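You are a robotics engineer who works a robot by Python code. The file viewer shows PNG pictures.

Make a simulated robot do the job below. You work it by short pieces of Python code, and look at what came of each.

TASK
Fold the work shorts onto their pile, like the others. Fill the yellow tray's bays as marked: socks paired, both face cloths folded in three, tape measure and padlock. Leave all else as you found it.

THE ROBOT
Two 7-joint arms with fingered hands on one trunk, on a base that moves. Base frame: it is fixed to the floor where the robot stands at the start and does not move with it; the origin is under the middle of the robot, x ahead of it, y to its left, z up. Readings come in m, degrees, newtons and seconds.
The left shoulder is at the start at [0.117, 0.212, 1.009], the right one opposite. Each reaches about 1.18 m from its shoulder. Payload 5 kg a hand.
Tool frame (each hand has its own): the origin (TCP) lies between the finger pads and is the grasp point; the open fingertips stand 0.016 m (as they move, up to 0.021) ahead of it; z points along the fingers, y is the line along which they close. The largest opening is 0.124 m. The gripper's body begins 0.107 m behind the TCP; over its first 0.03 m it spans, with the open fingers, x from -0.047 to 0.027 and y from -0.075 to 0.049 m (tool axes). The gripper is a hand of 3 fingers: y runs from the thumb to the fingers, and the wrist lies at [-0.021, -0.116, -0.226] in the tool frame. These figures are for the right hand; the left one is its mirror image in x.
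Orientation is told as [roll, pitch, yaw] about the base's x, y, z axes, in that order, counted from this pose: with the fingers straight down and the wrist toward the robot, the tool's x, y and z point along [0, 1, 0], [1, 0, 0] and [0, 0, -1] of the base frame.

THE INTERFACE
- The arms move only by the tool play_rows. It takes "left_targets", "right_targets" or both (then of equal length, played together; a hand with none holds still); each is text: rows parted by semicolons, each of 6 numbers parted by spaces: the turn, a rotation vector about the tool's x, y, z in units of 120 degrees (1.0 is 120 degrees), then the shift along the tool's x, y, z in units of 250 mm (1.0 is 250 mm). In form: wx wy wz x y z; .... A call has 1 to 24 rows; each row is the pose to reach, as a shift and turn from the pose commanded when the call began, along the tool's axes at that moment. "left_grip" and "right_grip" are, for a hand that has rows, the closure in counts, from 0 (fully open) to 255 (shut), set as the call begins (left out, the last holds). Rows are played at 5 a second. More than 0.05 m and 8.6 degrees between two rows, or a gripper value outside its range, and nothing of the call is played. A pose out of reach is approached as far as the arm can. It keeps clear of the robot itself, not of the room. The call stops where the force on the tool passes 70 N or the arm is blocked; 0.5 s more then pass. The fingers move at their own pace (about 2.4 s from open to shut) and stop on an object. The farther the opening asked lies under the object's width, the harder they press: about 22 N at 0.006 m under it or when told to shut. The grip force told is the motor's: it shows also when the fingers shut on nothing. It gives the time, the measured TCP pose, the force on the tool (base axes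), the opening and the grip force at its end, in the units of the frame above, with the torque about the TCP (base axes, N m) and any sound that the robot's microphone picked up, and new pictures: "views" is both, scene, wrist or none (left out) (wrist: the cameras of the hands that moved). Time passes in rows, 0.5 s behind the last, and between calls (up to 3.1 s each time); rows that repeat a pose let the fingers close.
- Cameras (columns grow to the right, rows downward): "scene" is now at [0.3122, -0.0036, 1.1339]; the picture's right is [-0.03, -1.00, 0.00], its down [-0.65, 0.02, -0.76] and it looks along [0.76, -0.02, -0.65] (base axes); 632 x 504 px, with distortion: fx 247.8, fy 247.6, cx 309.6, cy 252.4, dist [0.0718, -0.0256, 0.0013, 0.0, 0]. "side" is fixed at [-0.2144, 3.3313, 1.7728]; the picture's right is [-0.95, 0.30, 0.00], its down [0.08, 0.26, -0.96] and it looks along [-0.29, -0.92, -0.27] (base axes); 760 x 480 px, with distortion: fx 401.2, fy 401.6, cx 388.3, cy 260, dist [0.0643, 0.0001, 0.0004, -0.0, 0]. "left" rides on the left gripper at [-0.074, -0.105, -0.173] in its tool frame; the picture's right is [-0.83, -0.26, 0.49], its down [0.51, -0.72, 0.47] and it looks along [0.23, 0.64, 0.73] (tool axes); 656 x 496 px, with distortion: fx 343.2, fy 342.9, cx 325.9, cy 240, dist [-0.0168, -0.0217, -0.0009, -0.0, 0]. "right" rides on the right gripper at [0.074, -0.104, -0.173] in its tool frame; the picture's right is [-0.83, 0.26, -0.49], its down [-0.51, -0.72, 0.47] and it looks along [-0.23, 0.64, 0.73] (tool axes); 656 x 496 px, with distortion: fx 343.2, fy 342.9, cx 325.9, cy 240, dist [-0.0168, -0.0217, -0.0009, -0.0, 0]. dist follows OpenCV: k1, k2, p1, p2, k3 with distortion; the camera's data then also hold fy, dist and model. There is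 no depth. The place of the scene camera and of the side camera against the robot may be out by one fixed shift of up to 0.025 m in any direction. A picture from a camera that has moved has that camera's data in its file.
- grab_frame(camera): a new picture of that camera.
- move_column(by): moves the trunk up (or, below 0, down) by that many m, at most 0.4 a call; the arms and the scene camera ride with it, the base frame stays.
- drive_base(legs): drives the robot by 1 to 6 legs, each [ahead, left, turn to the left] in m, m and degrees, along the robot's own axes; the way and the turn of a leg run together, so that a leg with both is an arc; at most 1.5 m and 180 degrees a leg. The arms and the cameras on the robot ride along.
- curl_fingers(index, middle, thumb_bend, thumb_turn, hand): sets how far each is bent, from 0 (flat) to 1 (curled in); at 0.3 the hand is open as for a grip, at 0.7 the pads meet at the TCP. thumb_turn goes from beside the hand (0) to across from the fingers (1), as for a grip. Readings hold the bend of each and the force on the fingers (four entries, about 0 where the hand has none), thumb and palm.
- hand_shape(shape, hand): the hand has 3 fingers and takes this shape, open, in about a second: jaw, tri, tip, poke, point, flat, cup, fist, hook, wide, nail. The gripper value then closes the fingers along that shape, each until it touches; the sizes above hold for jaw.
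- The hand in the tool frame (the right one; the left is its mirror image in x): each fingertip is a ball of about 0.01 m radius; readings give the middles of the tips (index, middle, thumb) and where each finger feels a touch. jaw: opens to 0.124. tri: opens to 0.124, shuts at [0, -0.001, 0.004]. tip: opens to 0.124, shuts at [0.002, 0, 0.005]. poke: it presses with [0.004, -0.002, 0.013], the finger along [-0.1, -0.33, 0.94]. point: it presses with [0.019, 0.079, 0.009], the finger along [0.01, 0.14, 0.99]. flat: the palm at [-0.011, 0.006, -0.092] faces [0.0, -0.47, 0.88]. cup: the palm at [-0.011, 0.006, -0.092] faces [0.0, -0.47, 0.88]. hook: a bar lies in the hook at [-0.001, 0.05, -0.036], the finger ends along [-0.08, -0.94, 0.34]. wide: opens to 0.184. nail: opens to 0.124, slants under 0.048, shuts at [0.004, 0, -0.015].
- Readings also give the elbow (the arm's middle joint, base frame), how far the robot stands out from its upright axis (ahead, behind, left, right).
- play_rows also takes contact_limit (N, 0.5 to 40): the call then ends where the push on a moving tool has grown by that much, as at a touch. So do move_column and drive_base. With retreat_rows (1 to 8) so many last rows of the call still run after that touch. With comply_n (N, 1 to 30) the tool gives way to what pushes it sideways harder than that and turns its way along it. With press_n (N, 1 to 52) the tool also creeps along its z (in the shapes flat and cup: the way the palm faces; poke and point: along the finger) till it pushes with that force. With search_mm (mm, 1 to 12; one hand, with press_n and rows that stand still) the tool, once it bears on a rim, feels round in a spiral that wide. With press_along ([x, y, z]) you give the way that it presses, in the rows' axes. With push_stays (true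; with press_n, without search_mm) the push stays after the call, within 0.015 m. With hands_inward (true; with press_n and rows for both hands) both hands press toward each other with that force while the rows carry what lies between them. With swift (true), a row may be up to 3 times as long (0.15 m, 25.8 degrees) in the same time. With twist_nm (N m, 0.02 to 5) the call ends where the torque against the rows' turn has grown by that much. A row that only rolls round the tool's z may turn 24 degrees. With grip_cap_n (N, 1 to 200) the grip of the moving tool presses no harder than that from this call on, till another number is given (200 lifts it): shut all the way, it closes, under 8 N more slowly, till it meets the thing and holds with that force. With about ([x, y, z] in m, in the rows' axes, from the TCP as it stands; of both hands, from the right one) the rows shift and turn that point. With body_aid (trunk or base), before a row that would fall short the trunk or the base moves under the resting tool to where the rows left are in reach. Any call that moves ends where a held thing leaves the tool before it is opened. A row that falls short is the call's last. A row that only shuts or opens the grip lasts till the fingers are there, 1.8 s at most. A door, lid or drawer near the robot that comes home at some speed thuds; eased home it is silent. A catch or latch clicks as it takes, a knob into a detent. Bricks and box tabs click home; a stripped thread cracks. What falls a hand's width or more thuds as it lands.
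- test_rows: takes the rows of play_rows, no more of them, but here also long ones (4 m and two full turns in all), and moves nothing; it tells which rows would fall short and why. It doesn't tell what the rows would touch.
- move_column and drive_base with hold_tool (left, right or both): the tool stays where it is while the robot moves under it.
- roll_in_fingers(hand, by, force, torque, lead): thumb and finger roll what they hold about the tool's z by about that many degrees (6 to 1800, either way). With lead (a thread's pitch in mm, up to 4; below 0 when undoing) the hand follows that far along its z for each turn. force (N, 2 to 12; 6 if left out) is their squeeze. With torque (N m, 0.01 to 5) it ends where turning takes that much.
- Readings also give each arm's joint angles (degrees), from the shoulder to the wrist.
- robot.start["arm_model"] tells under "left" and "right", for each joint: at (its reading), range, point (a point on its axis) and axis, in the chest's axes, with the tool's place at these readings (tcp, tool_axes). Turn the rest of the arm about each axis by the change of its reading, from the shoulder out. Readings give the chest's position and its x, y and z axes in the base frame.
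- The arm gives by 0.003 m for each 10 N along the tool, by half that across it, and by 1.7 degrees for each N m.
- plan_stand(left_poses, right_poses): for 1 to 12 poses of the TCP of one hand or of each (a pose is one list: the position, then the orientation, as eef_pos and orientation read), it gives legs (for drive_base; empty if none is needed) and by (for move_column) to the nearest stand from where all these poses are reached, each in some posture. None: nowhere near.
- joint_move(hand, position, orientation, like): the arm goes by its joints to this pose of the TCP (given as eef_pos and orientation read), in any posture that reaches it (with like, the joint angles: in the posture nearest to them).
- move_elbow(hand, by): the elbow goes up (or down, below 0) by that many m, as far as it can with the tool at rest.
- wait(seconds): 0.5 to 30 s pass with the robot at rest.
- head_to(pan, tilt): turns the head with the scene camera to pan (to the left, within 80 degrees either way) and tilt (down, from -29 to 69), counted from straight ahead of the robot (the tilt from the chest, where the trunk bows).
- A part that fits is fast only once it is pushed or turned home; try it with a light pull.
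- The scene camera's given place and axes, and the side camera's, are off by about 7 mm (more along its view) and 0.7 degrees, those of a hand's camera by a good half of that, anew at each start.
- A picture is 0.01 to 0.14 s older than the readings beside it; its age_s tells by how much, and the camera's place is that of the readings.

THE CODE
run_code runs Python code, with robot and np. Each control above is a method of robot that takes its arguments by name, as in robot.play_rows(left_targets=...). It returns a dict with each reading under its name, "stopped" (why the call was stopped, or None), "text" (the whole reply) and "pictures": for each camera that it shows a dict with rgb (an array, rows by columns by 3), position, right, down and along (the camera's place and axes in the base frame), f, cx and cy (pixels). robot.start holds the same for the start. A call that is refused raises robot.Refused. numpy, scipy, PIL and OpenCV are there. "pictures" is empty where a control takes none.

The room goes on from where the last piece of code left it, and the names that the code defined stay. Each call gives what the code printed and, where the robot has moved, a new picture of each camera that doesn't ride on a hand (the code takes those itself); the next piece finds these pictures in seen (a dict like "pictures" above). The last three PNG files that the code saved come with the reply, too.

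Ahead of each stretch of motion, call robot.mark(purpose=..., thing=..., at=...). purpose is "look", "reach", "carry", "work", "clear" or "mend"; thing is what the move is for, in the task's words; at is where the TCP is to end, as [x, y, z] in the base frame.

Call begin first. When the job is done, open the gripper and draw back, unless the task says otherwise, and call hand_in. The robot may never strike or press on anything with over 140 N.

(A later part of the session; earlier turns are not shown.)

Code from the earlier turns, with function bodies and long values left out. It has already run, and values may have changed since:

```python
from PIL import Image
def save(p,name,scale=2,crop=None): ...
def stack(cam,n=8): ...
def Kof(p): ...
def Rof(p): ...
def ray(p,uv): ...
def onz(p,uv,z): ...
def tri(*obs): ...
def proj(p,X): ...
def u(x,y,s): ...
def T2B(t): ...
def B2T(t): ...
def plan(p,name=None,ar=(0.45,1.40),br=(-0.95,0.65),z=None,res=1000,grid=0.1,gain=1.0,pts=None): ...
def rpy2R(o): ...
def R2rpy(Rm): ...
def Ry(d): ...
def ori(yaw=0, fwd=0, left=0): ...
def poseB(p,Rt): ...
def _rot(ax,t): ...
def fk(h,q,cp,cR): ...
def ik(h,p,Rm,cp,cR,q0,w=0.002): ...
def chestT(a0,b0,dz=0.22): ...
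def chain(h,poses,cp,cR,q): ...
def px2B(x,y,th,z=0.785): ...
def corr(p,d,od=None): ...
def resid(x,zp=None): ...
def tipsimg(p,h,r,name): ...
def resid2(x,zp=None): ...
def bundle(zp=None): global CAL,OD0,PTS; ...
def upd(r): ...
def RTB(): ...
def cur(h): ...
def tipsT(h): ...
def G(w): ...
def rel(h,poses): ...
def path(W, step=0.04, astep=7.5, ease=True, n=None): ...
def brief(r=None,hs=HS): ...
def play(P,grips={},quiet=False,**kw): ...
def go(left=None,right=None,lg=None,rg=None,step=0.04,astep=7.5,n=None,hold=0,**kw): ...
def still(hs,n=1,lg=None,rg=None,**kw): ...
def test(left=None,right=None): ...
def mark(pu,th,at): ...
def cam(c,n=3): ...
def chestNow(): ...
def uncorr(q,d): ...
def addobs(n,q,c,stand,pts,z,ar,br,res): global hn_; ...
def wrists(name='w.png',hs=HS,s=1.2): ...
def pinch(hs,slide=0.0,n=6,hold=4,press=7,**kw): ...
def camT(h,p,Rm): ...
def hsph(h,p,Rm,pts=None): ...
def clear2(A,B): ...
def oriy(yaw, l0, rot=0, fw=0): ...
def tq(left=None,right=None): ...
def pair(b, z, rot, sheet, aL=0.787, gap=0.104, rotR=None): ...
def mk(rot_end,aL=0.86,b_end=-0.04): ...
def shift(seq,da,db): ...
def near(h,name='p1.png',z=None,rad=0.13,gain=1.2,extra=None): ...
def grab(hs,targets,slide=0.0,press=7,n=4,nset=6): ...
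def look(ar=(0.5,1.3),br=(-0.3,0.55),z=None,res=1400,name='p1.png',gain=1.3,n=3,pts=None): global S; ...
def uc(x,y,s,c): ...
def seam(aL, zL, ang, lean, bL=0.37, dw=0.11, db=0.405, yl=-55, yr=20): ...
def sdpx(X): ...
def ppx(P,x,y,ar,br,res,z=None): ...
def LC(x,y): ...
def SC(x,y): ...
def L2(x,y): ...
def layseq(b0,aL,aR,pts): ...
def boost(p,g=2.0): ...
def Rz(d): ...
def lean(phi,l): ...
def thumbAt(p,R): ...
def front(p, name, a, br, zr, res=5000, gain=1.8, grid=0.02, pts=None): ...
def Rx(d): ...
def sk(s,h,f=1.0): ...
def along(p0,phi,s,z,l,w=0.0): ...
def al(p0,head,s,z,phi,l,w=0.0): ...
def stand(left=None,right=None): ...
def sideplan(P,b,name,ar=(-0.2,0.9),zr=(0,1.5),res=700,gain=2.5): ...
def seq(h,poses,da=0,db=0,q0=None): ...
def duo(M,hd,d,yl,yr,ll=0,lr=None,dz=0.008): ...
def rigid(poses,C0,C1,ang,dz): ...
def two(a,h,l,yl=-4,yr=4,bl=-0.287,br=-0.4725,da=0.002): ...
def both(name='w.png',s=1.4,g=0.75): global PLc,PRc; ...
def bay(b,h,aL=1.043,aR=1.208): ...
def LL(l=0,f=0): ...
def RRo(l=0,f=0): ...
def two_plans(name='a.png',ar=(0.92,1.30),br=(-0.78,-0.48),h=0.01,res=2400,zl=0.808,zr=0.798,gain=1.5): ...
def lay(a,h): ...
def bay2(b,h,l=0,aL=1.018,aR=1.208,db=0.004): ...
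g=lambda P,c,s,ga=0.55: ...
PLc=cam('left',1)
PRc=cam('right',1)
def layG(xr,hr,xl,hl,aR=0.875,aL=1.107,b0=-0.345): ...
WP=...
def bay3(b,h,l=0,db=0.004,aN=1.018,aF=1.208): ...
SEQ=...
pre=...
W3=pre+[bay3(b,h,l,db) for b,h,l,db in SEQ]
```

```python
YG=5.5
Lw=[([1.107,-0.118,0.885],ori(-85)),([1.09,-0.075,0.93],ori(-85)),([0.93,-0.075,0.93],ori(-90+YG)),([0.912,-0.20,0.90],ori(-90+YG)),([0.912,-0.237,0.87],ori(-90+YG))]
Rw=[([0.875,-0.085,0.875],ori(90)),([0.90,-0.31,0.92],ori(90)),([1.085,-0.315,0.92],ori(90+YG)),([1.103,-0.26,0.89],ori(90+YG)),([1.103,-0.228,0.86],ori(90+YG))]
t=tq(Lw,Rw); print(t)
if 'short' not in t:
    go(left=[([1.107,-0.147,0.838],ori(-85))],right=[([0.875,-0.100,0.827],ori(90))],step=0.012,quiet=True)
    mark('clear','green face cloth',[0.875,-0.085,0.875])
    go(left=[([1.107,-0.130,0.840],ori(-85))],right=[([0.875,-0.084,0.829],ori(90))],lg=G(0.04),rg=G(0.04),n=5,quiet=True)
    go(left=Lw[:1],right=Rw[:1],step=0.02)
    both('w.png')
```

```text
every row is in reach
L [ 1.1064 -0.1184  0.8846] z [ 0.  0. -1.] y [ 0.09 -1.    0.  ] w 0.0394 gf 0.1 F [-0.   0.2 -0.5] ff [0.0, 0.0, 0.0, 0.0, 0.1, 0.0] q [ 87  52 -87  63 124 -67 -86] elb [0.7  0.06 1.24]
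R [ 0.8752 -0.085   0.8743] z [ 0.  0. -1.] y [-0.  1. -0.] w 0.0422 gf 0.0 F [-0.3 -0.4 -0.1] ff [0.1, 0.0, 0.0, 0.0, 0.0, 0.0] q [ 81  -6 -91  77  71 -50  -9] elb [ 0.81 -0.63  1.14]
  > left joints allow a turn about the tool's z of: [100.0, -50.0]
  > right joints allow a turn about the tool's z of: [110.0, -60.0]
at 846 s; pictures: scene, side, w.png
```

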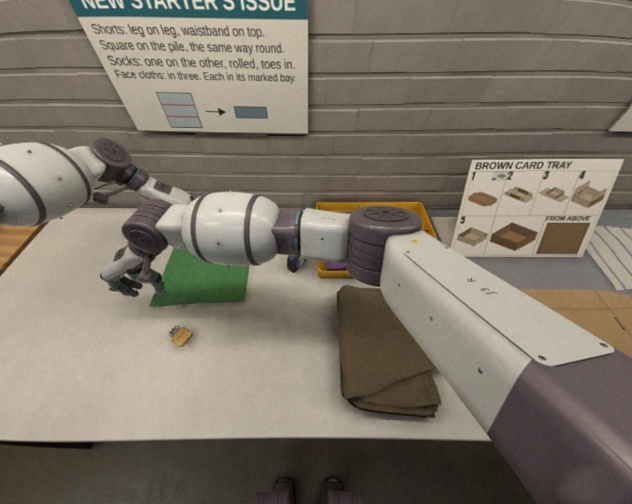

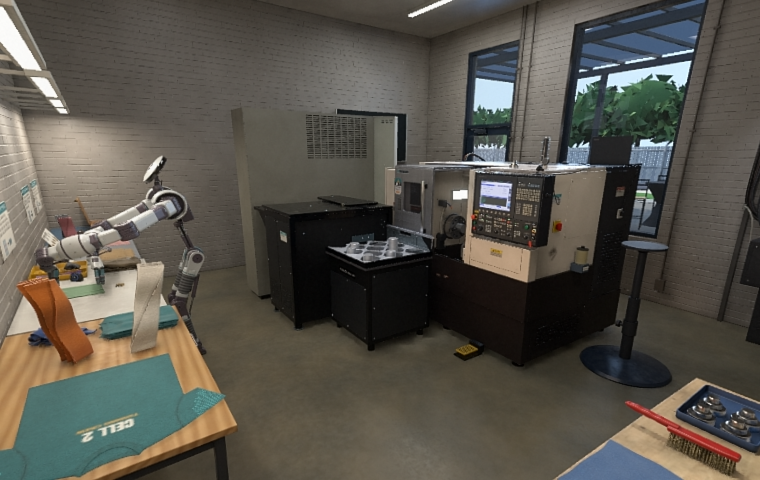

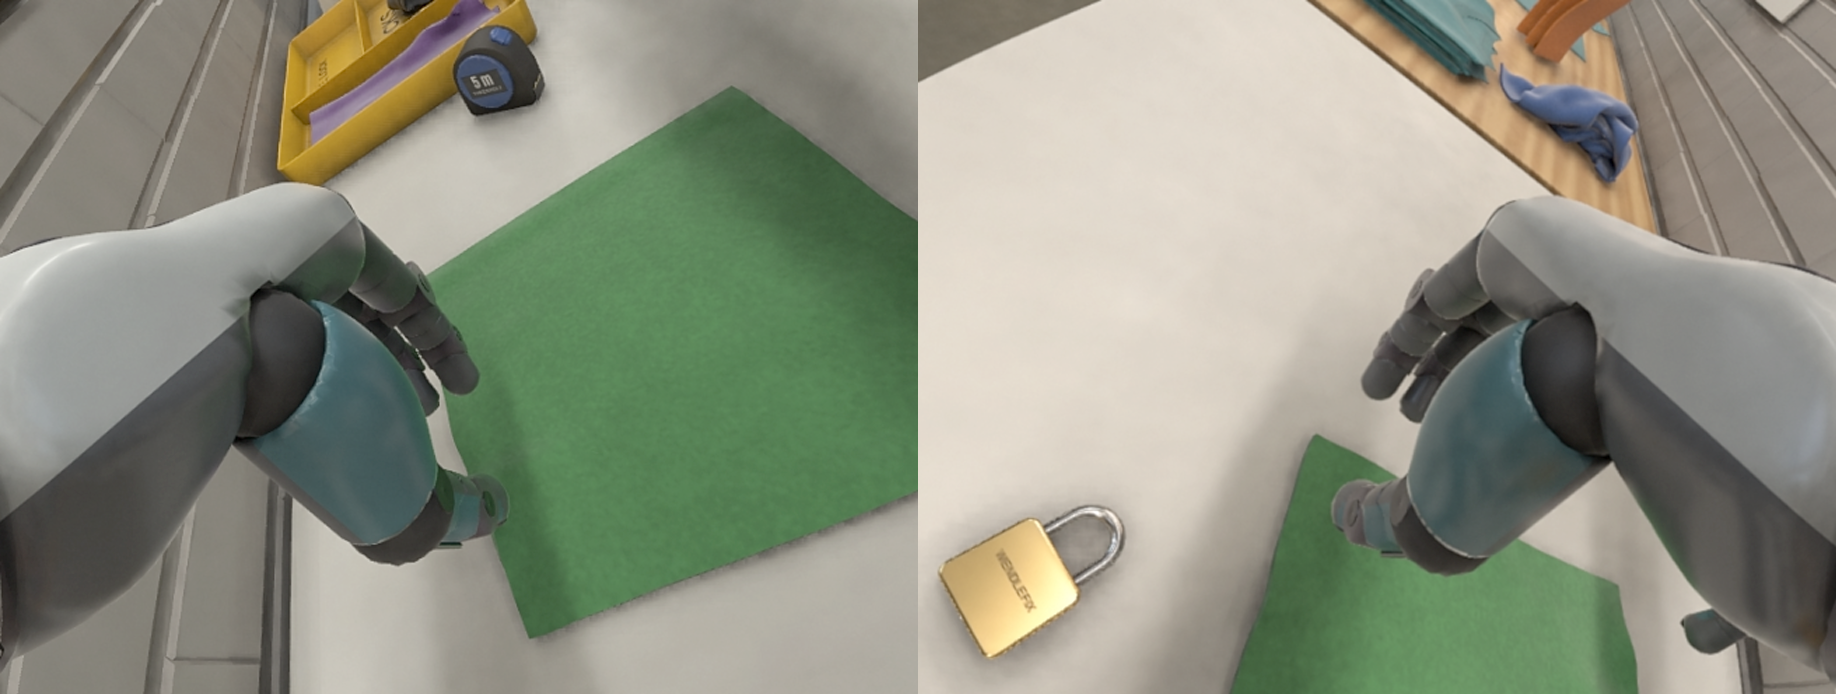

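```python
two_plans('a.png',ar=(0.80,1.20),br=(-0.38,-0.01),h=0.002,res=2200)
PLg,PRg=PLc,PRc
for uv in [(732,87),(530,637),(430,272),(917,222),(917,492),(440,400)]: print(uv,B2T(onz(PLc,np.array(uv)/1.4,0.811)).round(4))
for uv in [(1315,435),(1618,585),(1232,690),(1638,690)]: print(uv,B2T(onz(PRc,(np.array(uv)-[918,0])/1.4,0.801)).round(4))
```

```text
(732, 87) [ 0.8863 -0.3094  0.811 ]
(530, 637) [ 1.1232 -0.042   0.811 ]
(430, 272) [ 1.1316 -0.2964  0.811 ]
(917, 222) [ 0.8773 -0.1569  0.811 ]
(917, 492) [ 0.9525 -0.0491  0.811 ]
(440, 400) [ 1.1448 -0.1832  0.811 ]
(1315, 435) [ 0.8671 -0.0627  0.801 ]
(1618, 585) [ 1.121  -0.0526  0.801 ]
(1232, 690) [ 0.8757 -0.1872  0.801 ]
(1638, 690) [ 1.1384 -0.1151  0.801 ]
at 846 s; pictures: a.png
```

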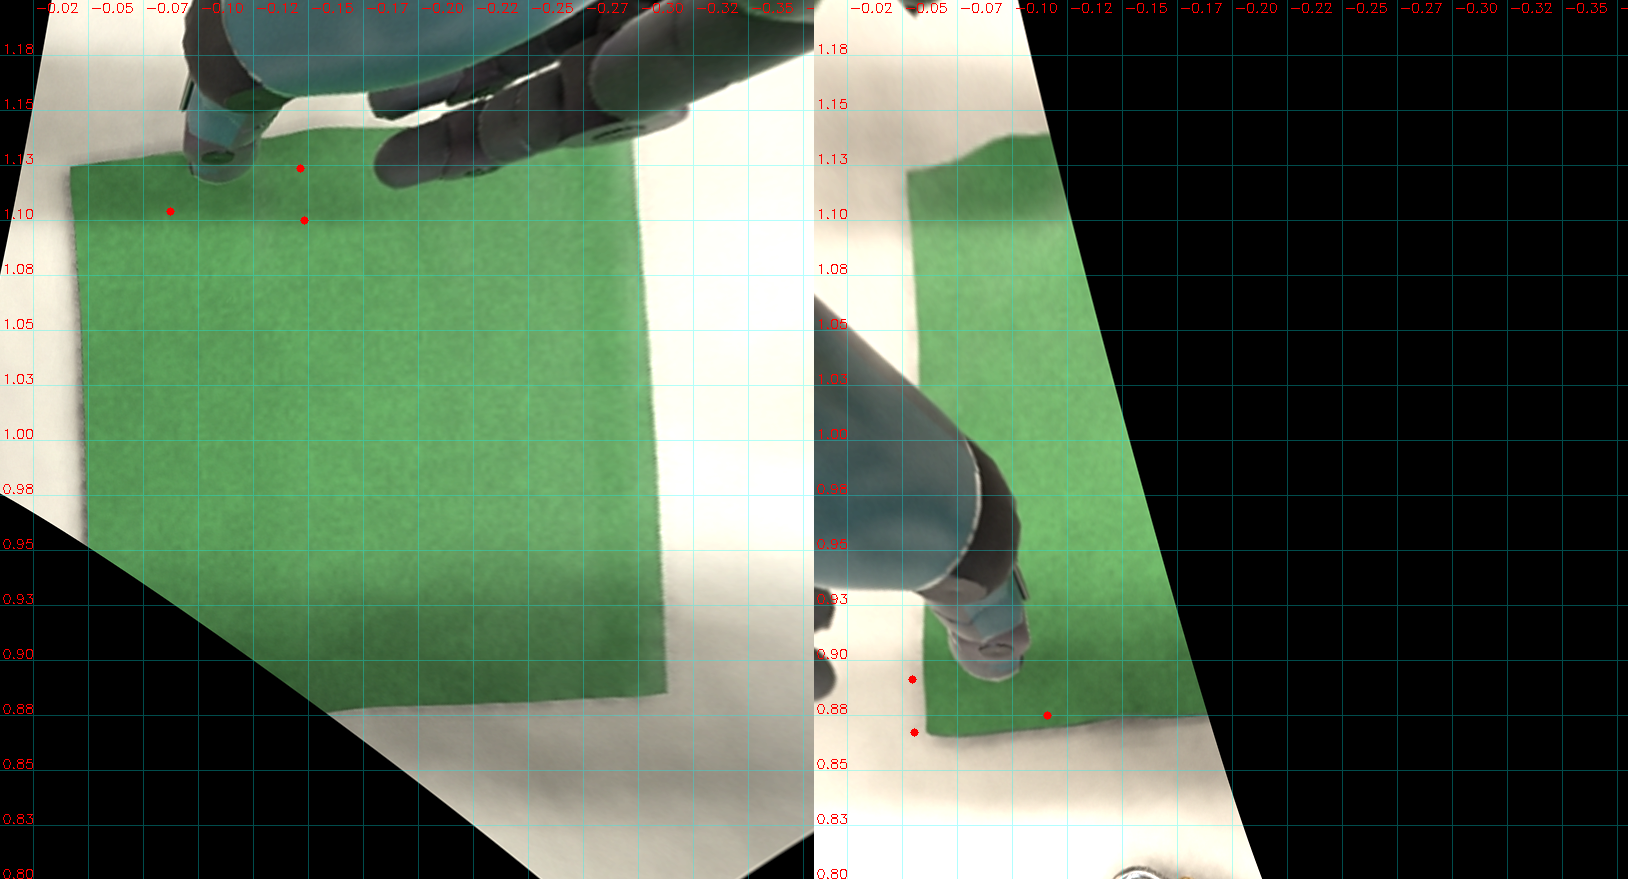

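```python
YG=3.3
Lw=[([1.09,-0.07,0.925],ori(-85)),([0.935,-0.07,0.925],ori(-90+YG)),([0.914,-0.19,0.895],ori(-90+YG)),([0.914,-0.2245,0.865],ori(-90+YG))]
Rw=[([0.90,-0.305,0.92],ori(90)),([1.085,-0.31,0.92],ori(90+YG)),([1.106,-0.255,0.885],ori(90+YG)),([1.106,-0.223,0.855],ori(90+YG))]
t=tq(Lw,Rw); print(t)
if 'short' not in t:
    mark('reach','green face cloth',Lw[-1][0])
    go(left=Lw,right=Rw,step=0.03)
    both('w.png'); two_plans('a.png',ar=(0.82,1.20),br=(-0.38,-0.01),h=0.002,res=2200)
```

```text
every row is in reach
L [ 0.9145 -0.2249  0.8668] z [ 0.  0. -1.] y [ 0.06 -1.    0.  ] w 0.0394 gf 0.1 F [ 0.1  0.2 -0.1] ff [0.1, 0.1, 0.1, 0.0, 0.0, 0.1] q [ 84  67 -93 104 111 -48 -66] elb [0.59 0.13 1.25]
R [ 1.1065 -0.224   0.8546] z [-0. -0. -1.] y [-0.06  1.    0.  ] w 0.0418 gf 0.1 F [ 0.1 -0.3  0.1] ff [0.0, 0.0, 0.0, 0.0, 0.0, 0.1] q [ 83  -5 -82  44  97 -57 -55] elb [ 0.83 -0.65  1.16]
  > left joints allow a turn about the tool's z of: [140.0, -190.0]
  > right joints allow a turn about the tool's z of: [140.0, -20.0]
at 851 s; pictures: scene, side, w.png, a.png
```

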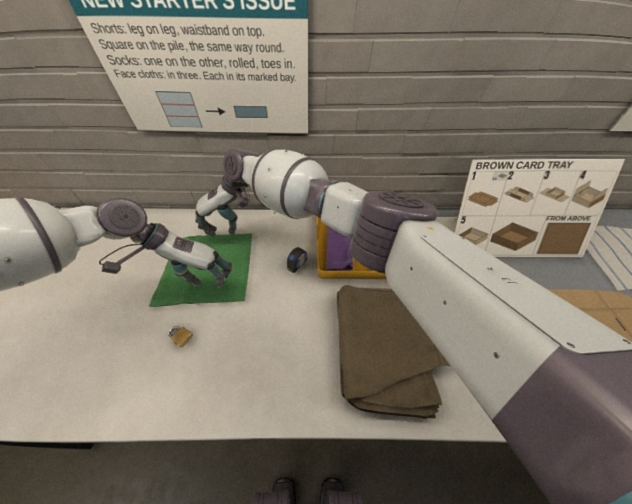

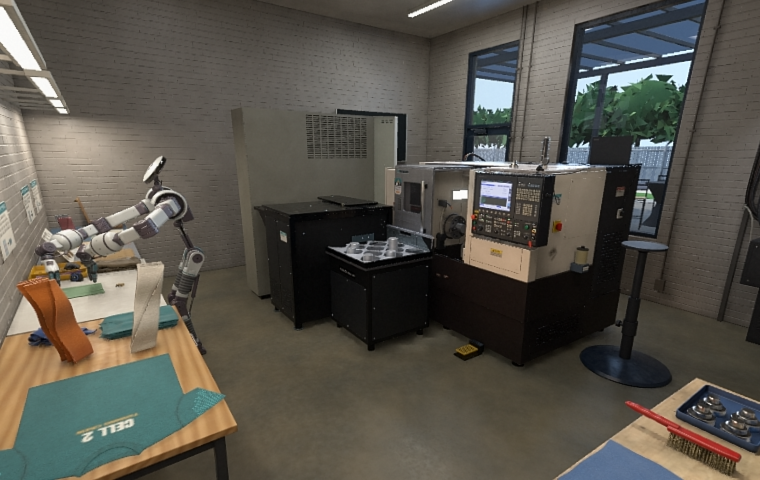

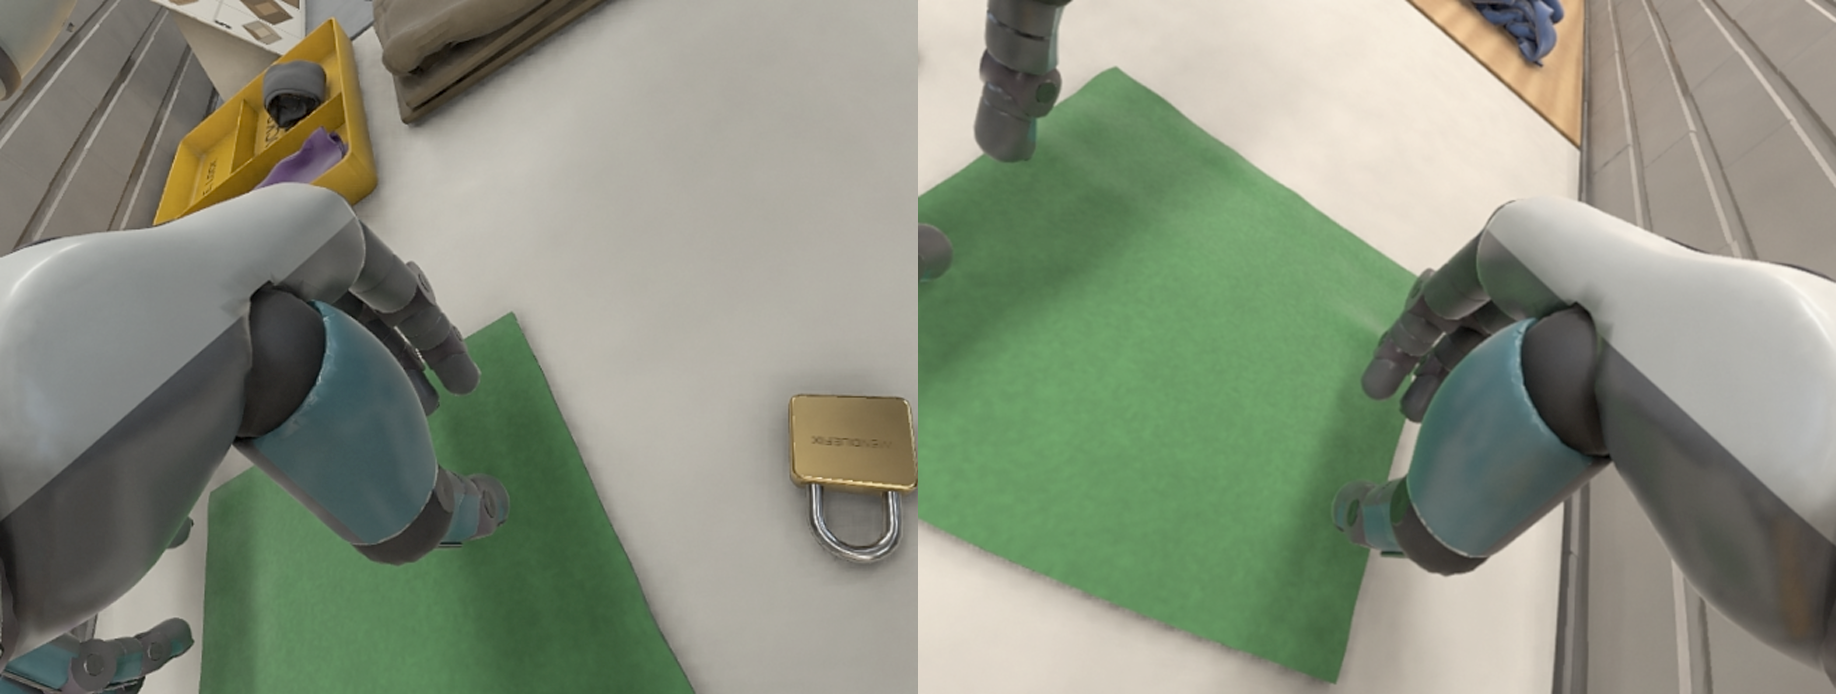

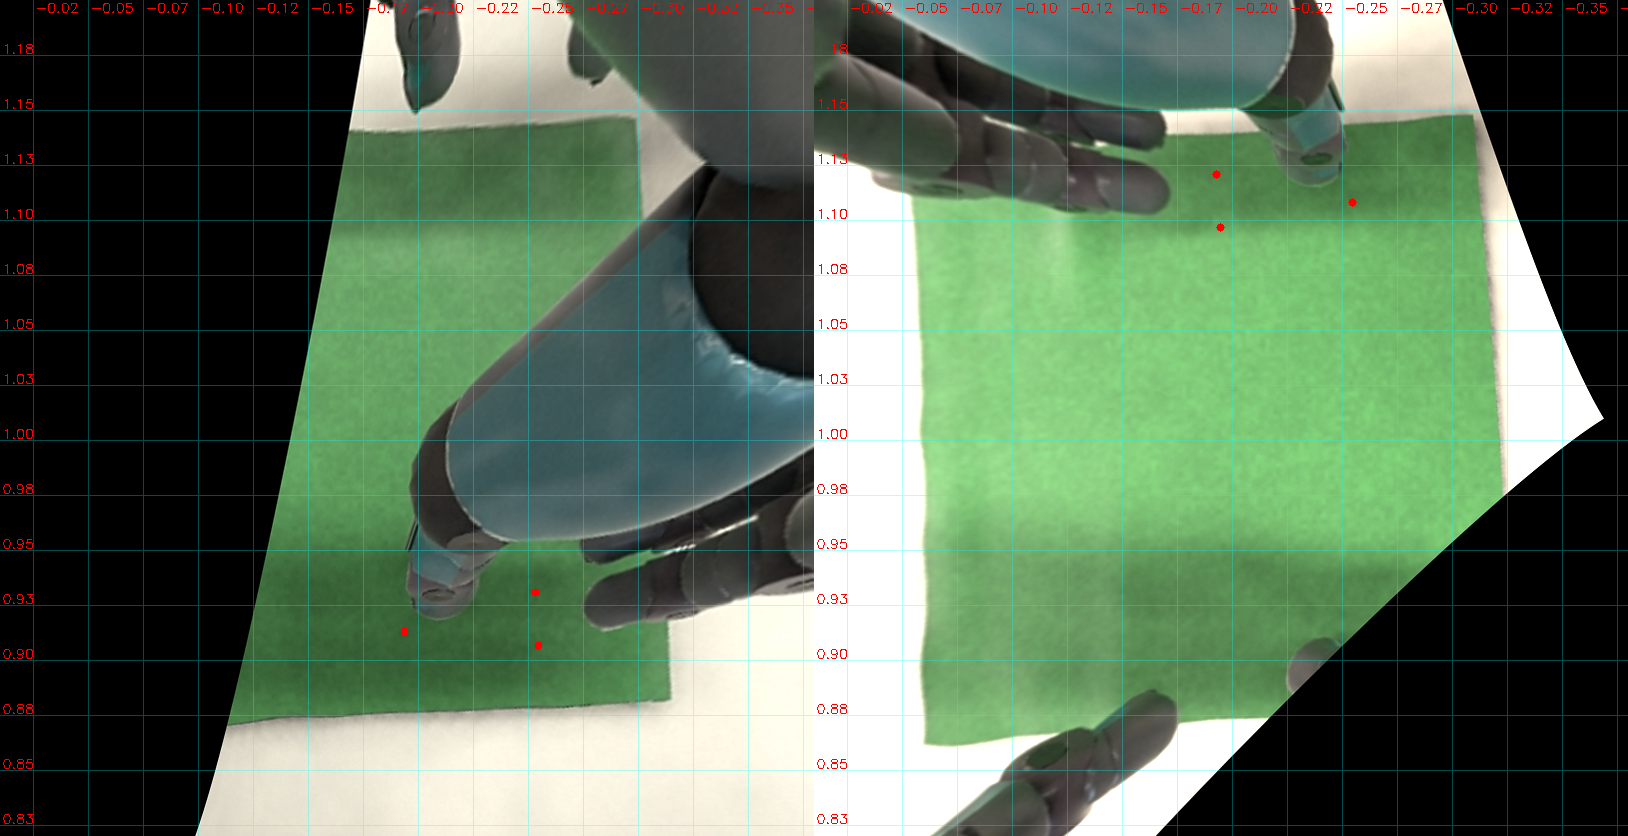

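```python
TL=([0.909,-0.2275,0.83],ori(-90+YG)); TR=([1.106,-0.227,0.821],ori(90+YG))
mark('reach','green face cloth',TL[0])
r=grab(['left','right'],[TL,TR],press=7.5)
mark('carry','green face cloth',[0.909,-0.2275,0.88])
go(left=[([0.910,-0.2275,0.875],ori(-90+YG))],right=[([1.105,-0.227,0.865],ori(90+YG))],step=0.012)
both('w.png')
```

```text
contact [array([ 0.9093, -0.2279,  0.8213]), array([ 1.1049, -0.227 ,  0.8104])] [8.3, 8.6]
L [ 0.9089 -0.2278  0.8225] z [ 0.  0. -1.] y [ 0.06 -1.   -0.  ] w 0.0 gf 22.3 F [0.9 0.1 8.4] ff [0.0, 0.0, 0.0, 0.1, 0.0, 0.0] q [ 80  65 -93 102 110 -45 -68] elb [0.6  0.12 1.23]
R [ 1.1052 -0.2263  0.8103] z [-0.    0.01 -1.  ] y [-0.05  1.    0.01] w 0.0119 gf 21.9 F [-0.3 -0.6  7.8] ff [0.1, 0.0, 0.0, 0.0, 0.0, 0.1] q [ 80  -7 -80  39  97 -56 -61] elb [ 0.81 -0.63  1.14]
  > left_mean force: [0.15, -0.43, 7.85]
  > right_mean force: [-0.36, -0.14, 7.03]
  > left joints allow a turn about the tool's z of: [150.0, -30.0]
  > right joints allow a turn about the tool's z of: [140.0, -10.0]
L [ 0.9104 -0.227   0.8717] z [-0.01  0.   -1.  ] y [ 0.06 -1.   -0.  ] w 0.0 gf 21.6 F [ 0.2  0.2 -0.3] ff [0.1, 0.1, 0.0, 0.0, 0.0, 0.1] q [ 83  67 -91 105 110 -49 -65] elb [0.59 0.13 1.25]
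R [ 1.1043 -0.2273  0.8607] z [ 0. -0. -1.] y [-0.06  1.   -0.  ] w 0.0041 gf 22.6 F [-0.1 -0.2 -0.1] ff [0.1, 0.0, 0.1, 0.1, 0.0, 0.0] q [ 85  -4 -84  46  99 -56 -55] elb [ 0.83 -0.66  1.17]
  > left joints allow a turn about the tool's z of: [150.0, -190.0]
  > right joints allow a turn about the tool's z of: [150.0, -20.0]
at 859 s; pictures: scene, side, w.png
```

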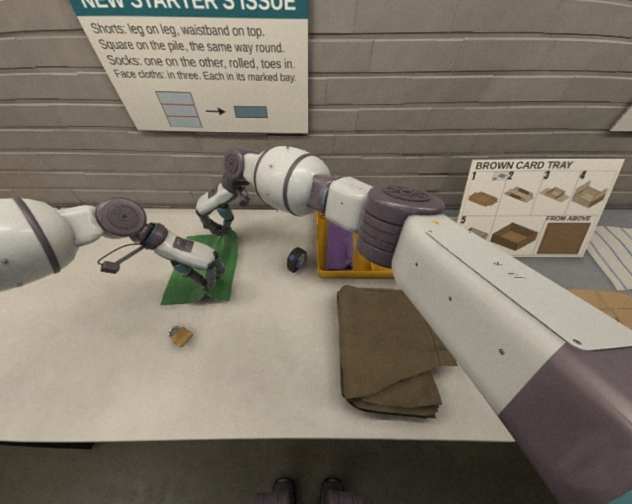

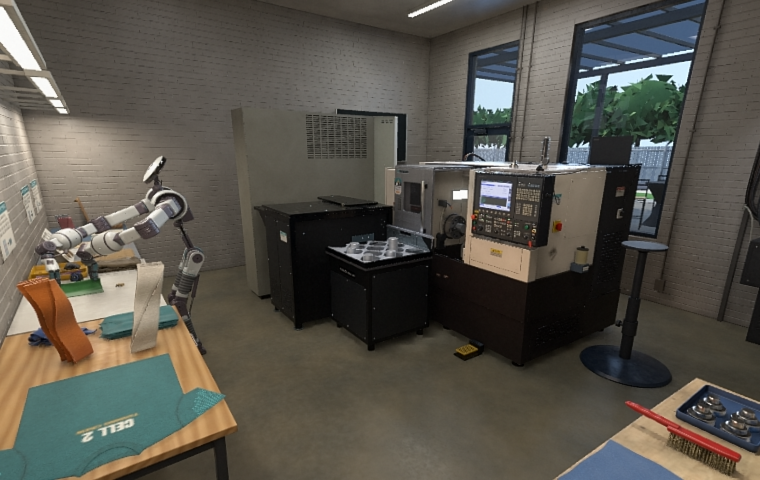

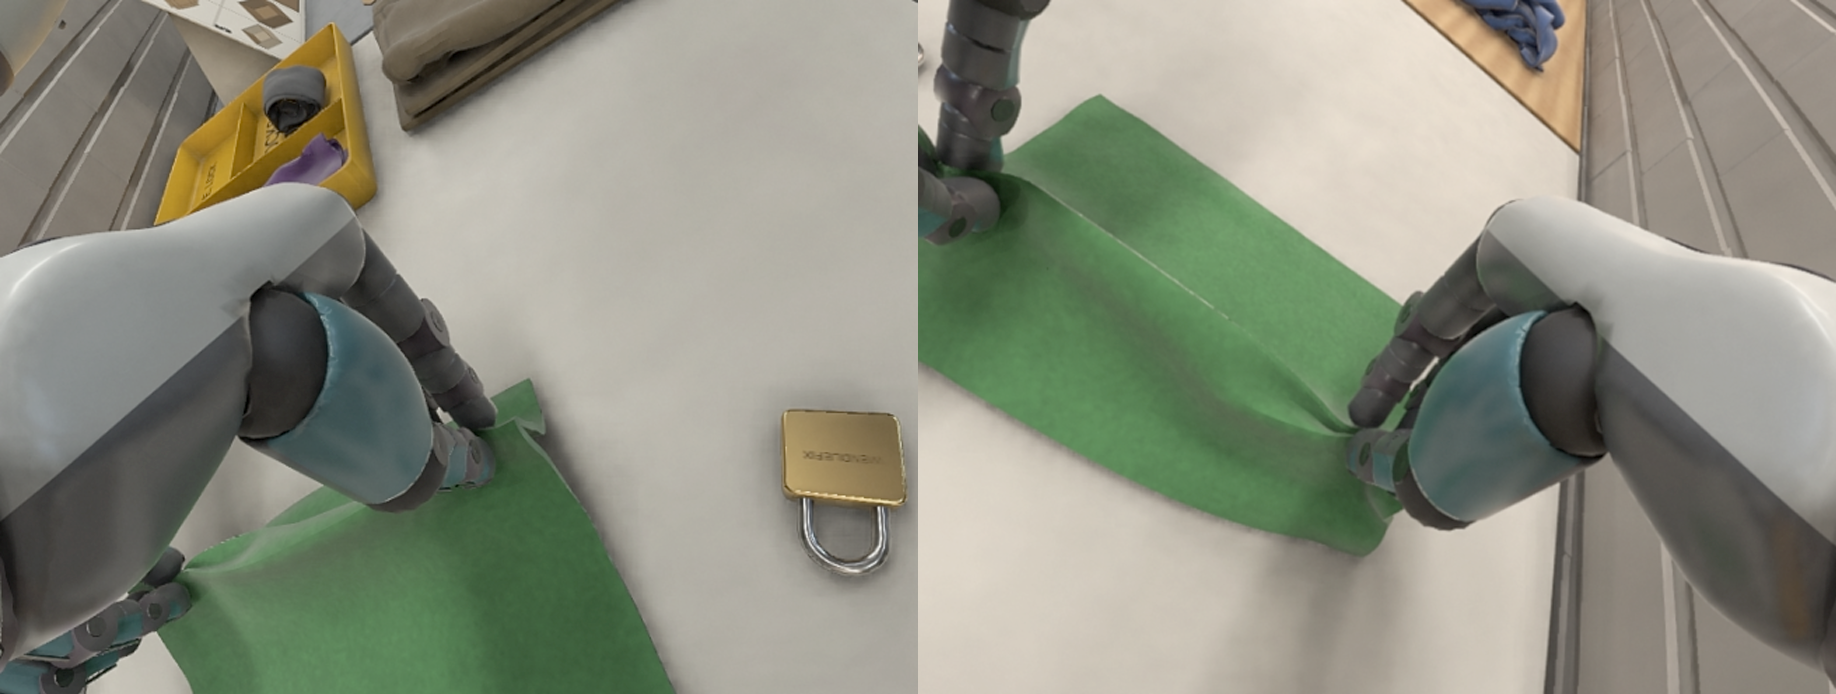

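```python
def bayG(b,h,l=0,db=0.004): return bay2(b,h,l,aL=1.013,aR=1.207,db=db)
H0=bayG(-0.668,0.232,db=0.012)
Lw=[([0.912,-0.222,0.97],ori(-90+YG)),([0.925,-0.25,1.07],ori(-90+YG)),([0.985,-0.45,1.09],ori(-89)),([1.013,-0.62,1.075],ori(-90)),H0[0]]
Rw=[([1.106,-0.222,0.96],ori(90+YG)),([1.119,-0.252,1.06],ori(90+YG)),([1.179,-0.458,1.08],ori(91)),([1.207,-0.632,1.065],ori(90)),H0[1]]
t=tq(Lw,Rw); print(t)
if 'short' not in t:
    mark('carry','green face cloth',H0[0][0])
    go(left=Lw,right=Rw,step=0.022)
    both('w.png')
    S=cam('scene',3); Image.fromarray(g(S,(250,130,470,310),5,0.8)).save('s.png')
```

```text
every row is in reach
L [ 1.0117 -0.656   1.0428] z [ 0.  0. -1.] y [-0. -1. -0.] w 0.0 gf 22.2 F [ 0.2  0.  -0.5] ff [0.0, 0.0, 0.0, 0.0, 0.0, 0.1] q [100  23 -90  91 100 -54 -27] elb [ 0.84 -0.14  1.29]
R [ 1.2069 -0.6677  1.0326] z [ 0.  0. -1.] y [0. 1. 0.] w 0.0041 gf 22.6 F [-0.4 -0.3 -0.2] ff [0.0, 0.1, 0.0, 0.0, 0.0, 0.0] q [ 93  30 -74  55 110 -77 -70] elb [ 0.81 -0.93  1.25]
  > left joints allow a turn about the tool's z of: [110.0, -140.0]
  > right joints allow a turn about the tool's z of: [160.0, -40.0]
at 869 s; pictures: scene, side, w.png, s.png
```

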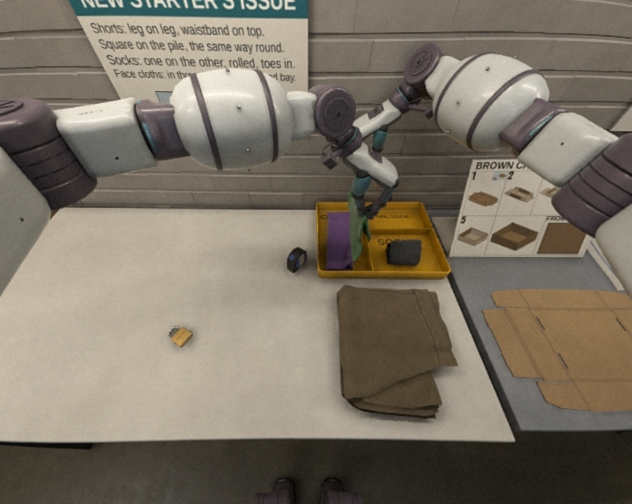

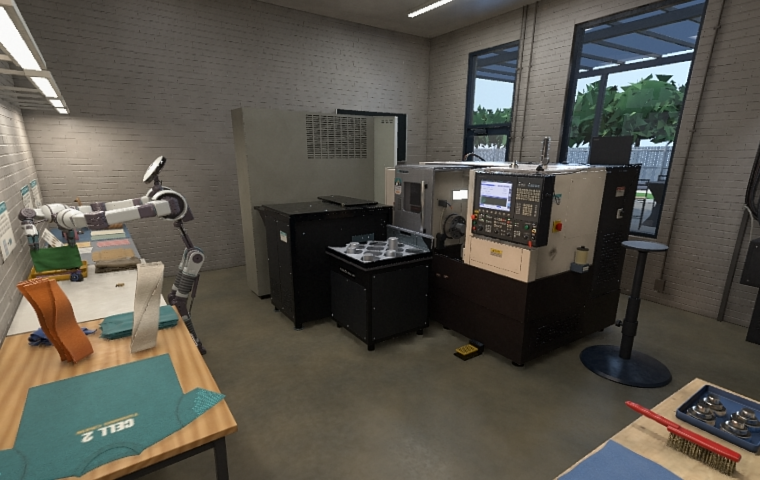

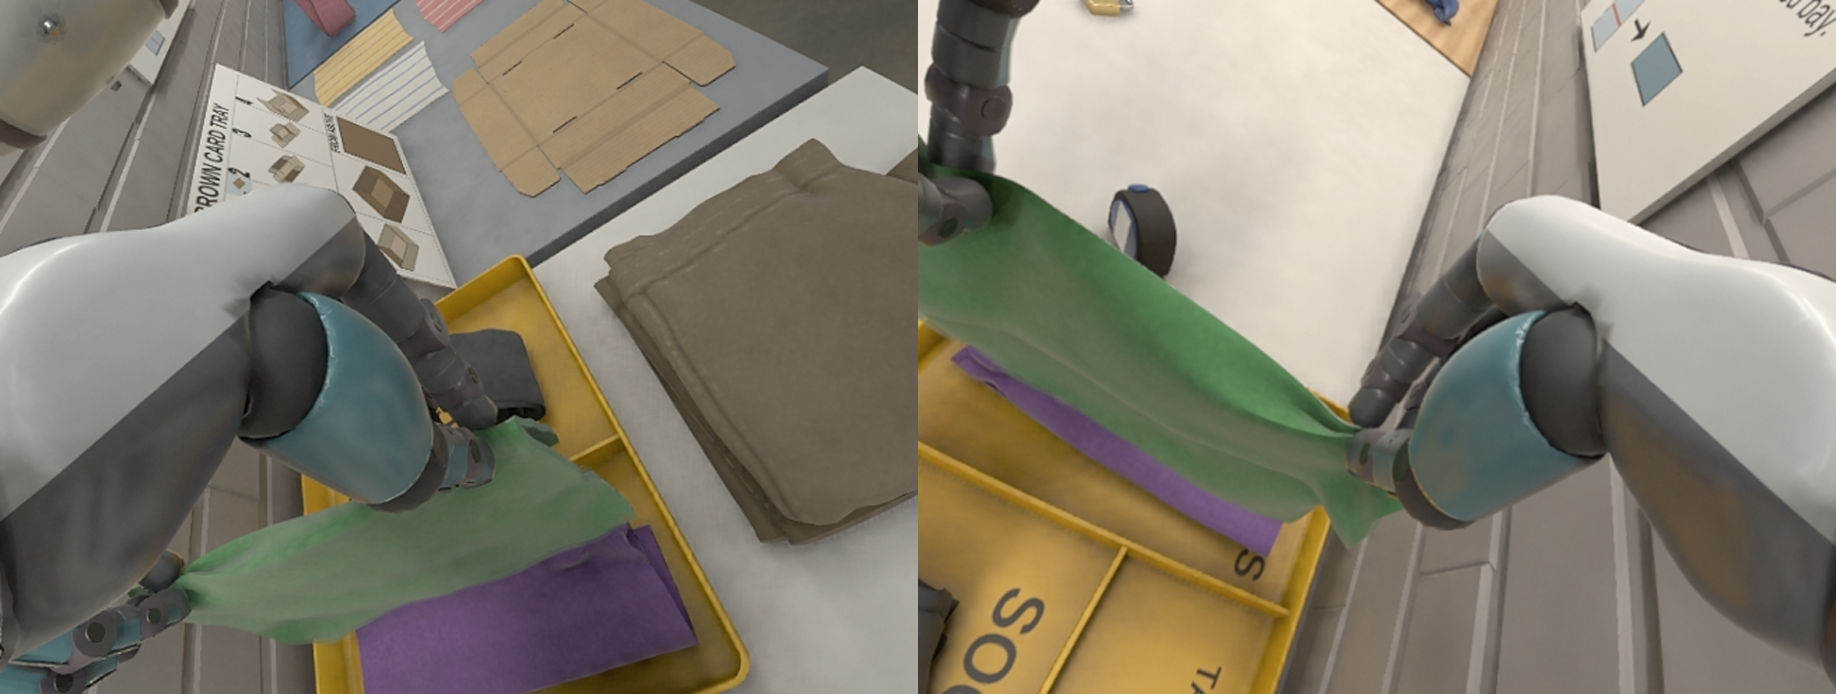

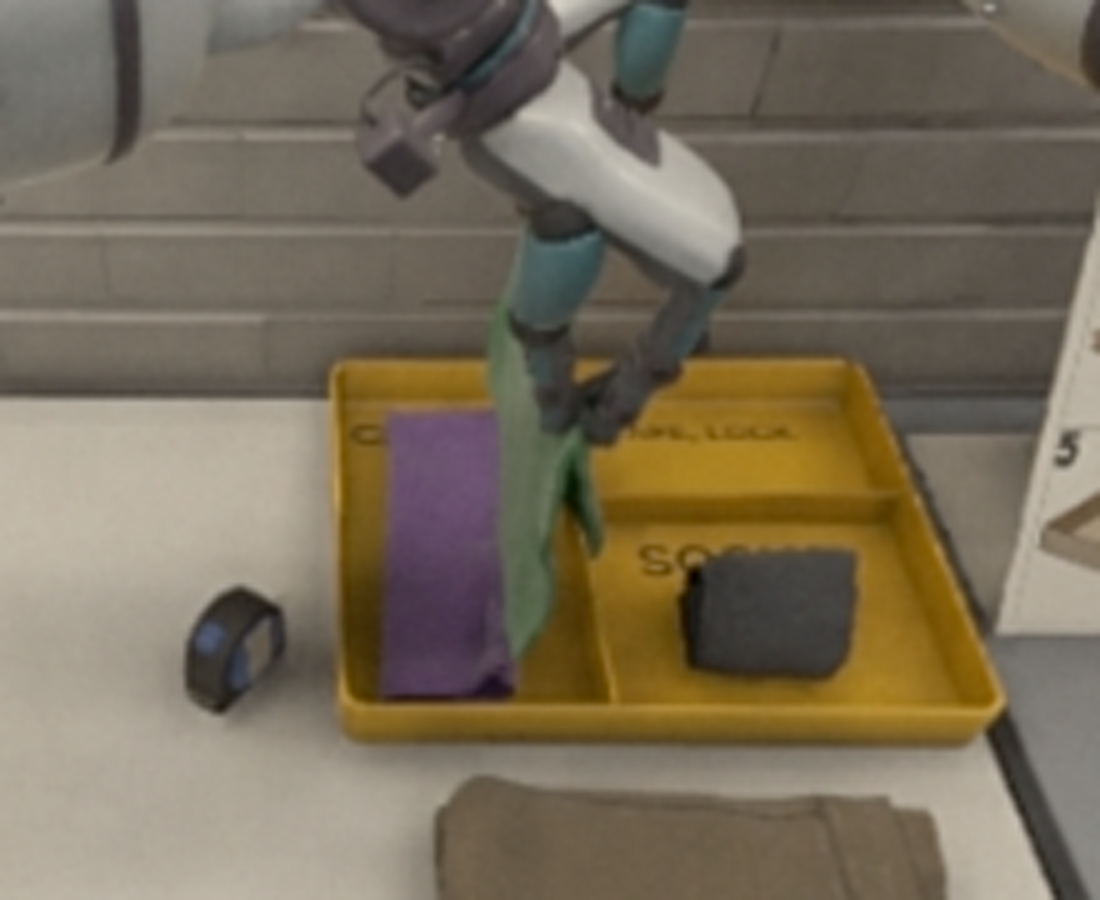

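```python
X,e=tri((PLc,np.array([633,520])/1.4),(S,np.array([517,660])/5+[250,130])); print('near hem',B2T(X).round(3),e)
SD=robot.grab_frame(camera='side')['pictures']['side']
sideplan(SD,-0.66,'sd.png',ar=(0.85,1.35),zr=(0.75,1.15),res=2000,gain=2.2)
Image.fromarray(g(PLc,(100,250,560,496),3.2,0.7)).save('a.png')
Image.fromarray(g(PRc,(0,100,400,460),3,0.7)).save('b.png')
for z in (0.85,0.86,0.87,0.88): print(z,B2T(onz(PLc,np.array([633,520])/1.4,z)).round(3),B2T(onz(PLc,np.array([320,645])/1.4,z)).round(3),B2T(onz(PLc,np.array([450,595])/1.4,z)).round(3),B2T(onz(PRc,np.array([1290-918,522])/1.4,z-0.01)).round(3),B2T(onz(PRc,np.array([1100-918,430])/1.4,z-0.01)).round(3))
```

```text
near hem [ 0.98  -0.641  0.852] [0.0039, 0.0039]
0.85 [ 0.98  -0.637  0.85 ] [ 1.264 -0.648  0.85 ] [ 1.132 -0.642  0.85 ] [ 1.238 -0.659  0.84 ] [ 1.086 -0.659  0.84 ]
0.86 [ 0.979 -0.635  0.86 ] [ 1.256 -0.645  0.86 ] [ 1.127 -0.64   0.86 ] [ 1.235 -0.662  0.85 ] [ 1.087 -0.663  0.85 ]
0.87 [ 0.978 -0.632  0.87 ] [ 1.247 -0.643  0.87 ] [ 1.122 -0.637  0.87 ] [ 1.232 -0.665  0.86 ] [ 1.089 -0.666  0.86 ]
0.88 [ 0.977 -0.63   0.88 ] [ 1.238 -0.64   0.88 ] [ 1.117 -0.635  0.88 ] [ 1.229 -0.668  0.87 ] [ 1.09  -0.669  0.87 ]
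at 871 s; pictures: sd.png, a.png, b.png
```

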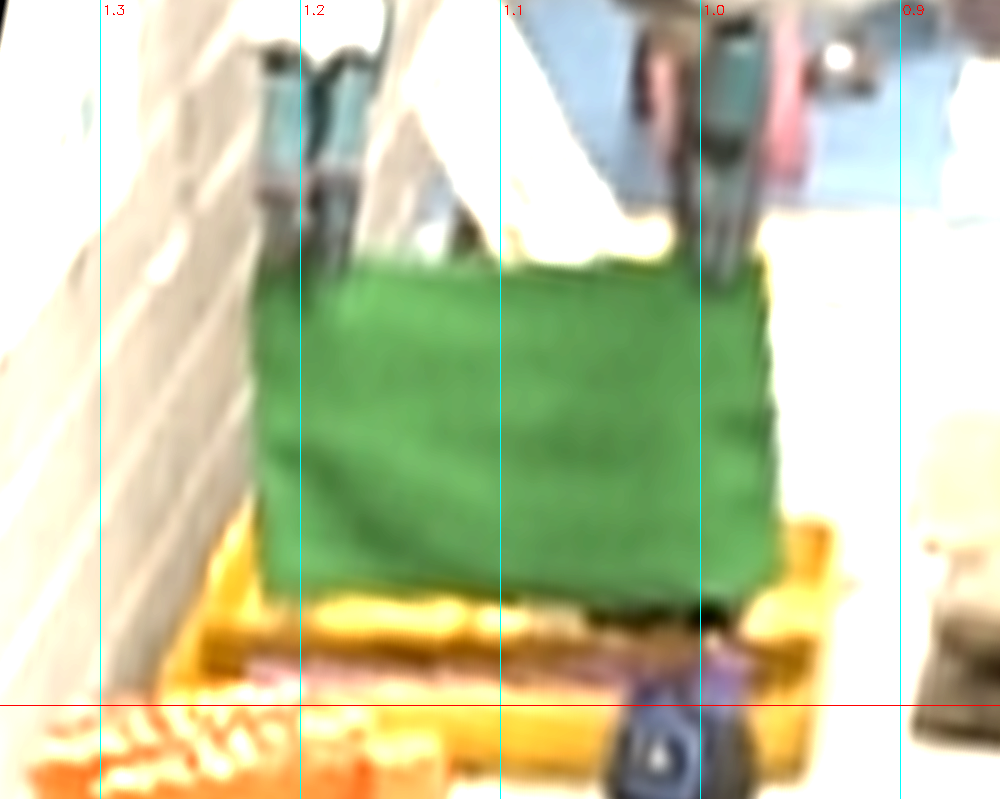

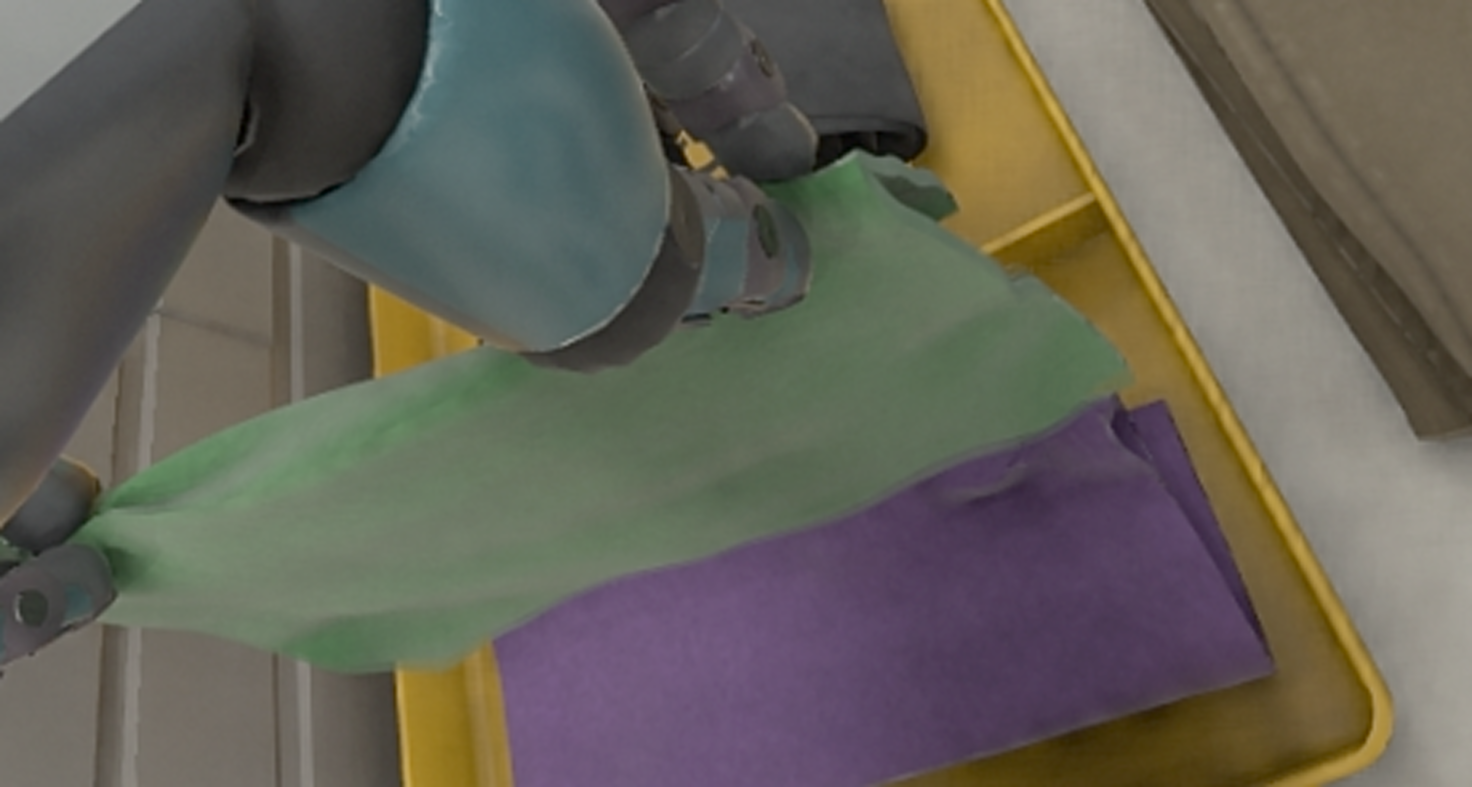

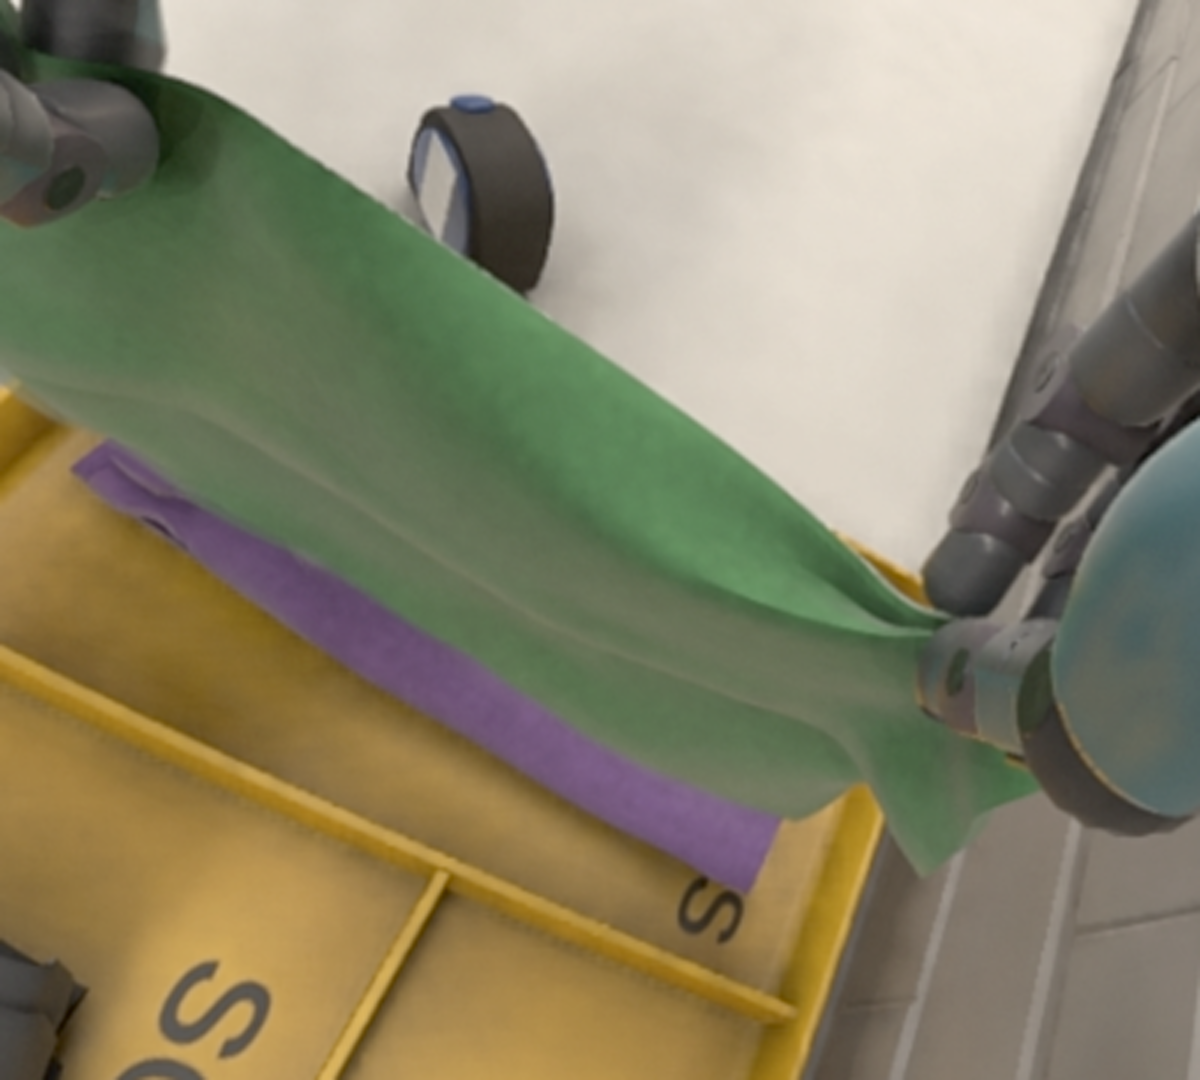

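```python
W1=[bayG(-0.684,0.207,db=0.006),bayG(-0.679,0.189,db=0.005),bayG(-0.651,0.176,db=0.005),bayG(-0.616,0.151,db=0.006),bayG(-0.576,0.122,db=0.008)]
t=tq([w[0] for w in W1],[w[1] for w in W1]); print(t)
if 'short' not in t:
    mark('work','green face cloth: fold in three in its bay',W1[-1][0][0])
    go(left=[w[0] for w in W1],right=[w[1] for w in W1],step=0.012)
    both('w.png'); two_plans('a.png',h=0.018)
    S=cam('scene',3); Image.fromarray(g(S,(270,150,430,300),6,0.8)).save('s.png')
```

```text
every row is in reach
L [ 1.0132 -0.5674  0.9323] z [ 0.  0. -1.] y [-0. -1. -0.] w 0.0 gf 22.0 F [ 0.1  0.3 -0.3] ff [0.0, 0.0, 0.1, 0.0, 0.1, 0.0] q [ 92  31 -92  92  99 -49 -37] elb [ 0.8  -0.08  1.24]
R [ 1.207  -0.5761  0.9229] z [ 0.  0. -1.] y [0. 1. 0.] w 0.0041 gf 22.1 F [-0.2 -0.3  0. ] ff [0.0, 0.0, 0.1, 0.0, 0.1, 0.1] q [ 87  21 -76  50 107 -69 -71] elb [ 0.82 -0.86  1.2 ]
  > left joints allow a turn about the tool's z of: [110.0, -160.0]
  > right joints allow a turn about the tool's z of: [160.0, -30.0]
at 875 s; pictures: scene, side, w.png, a.png, s.png
```

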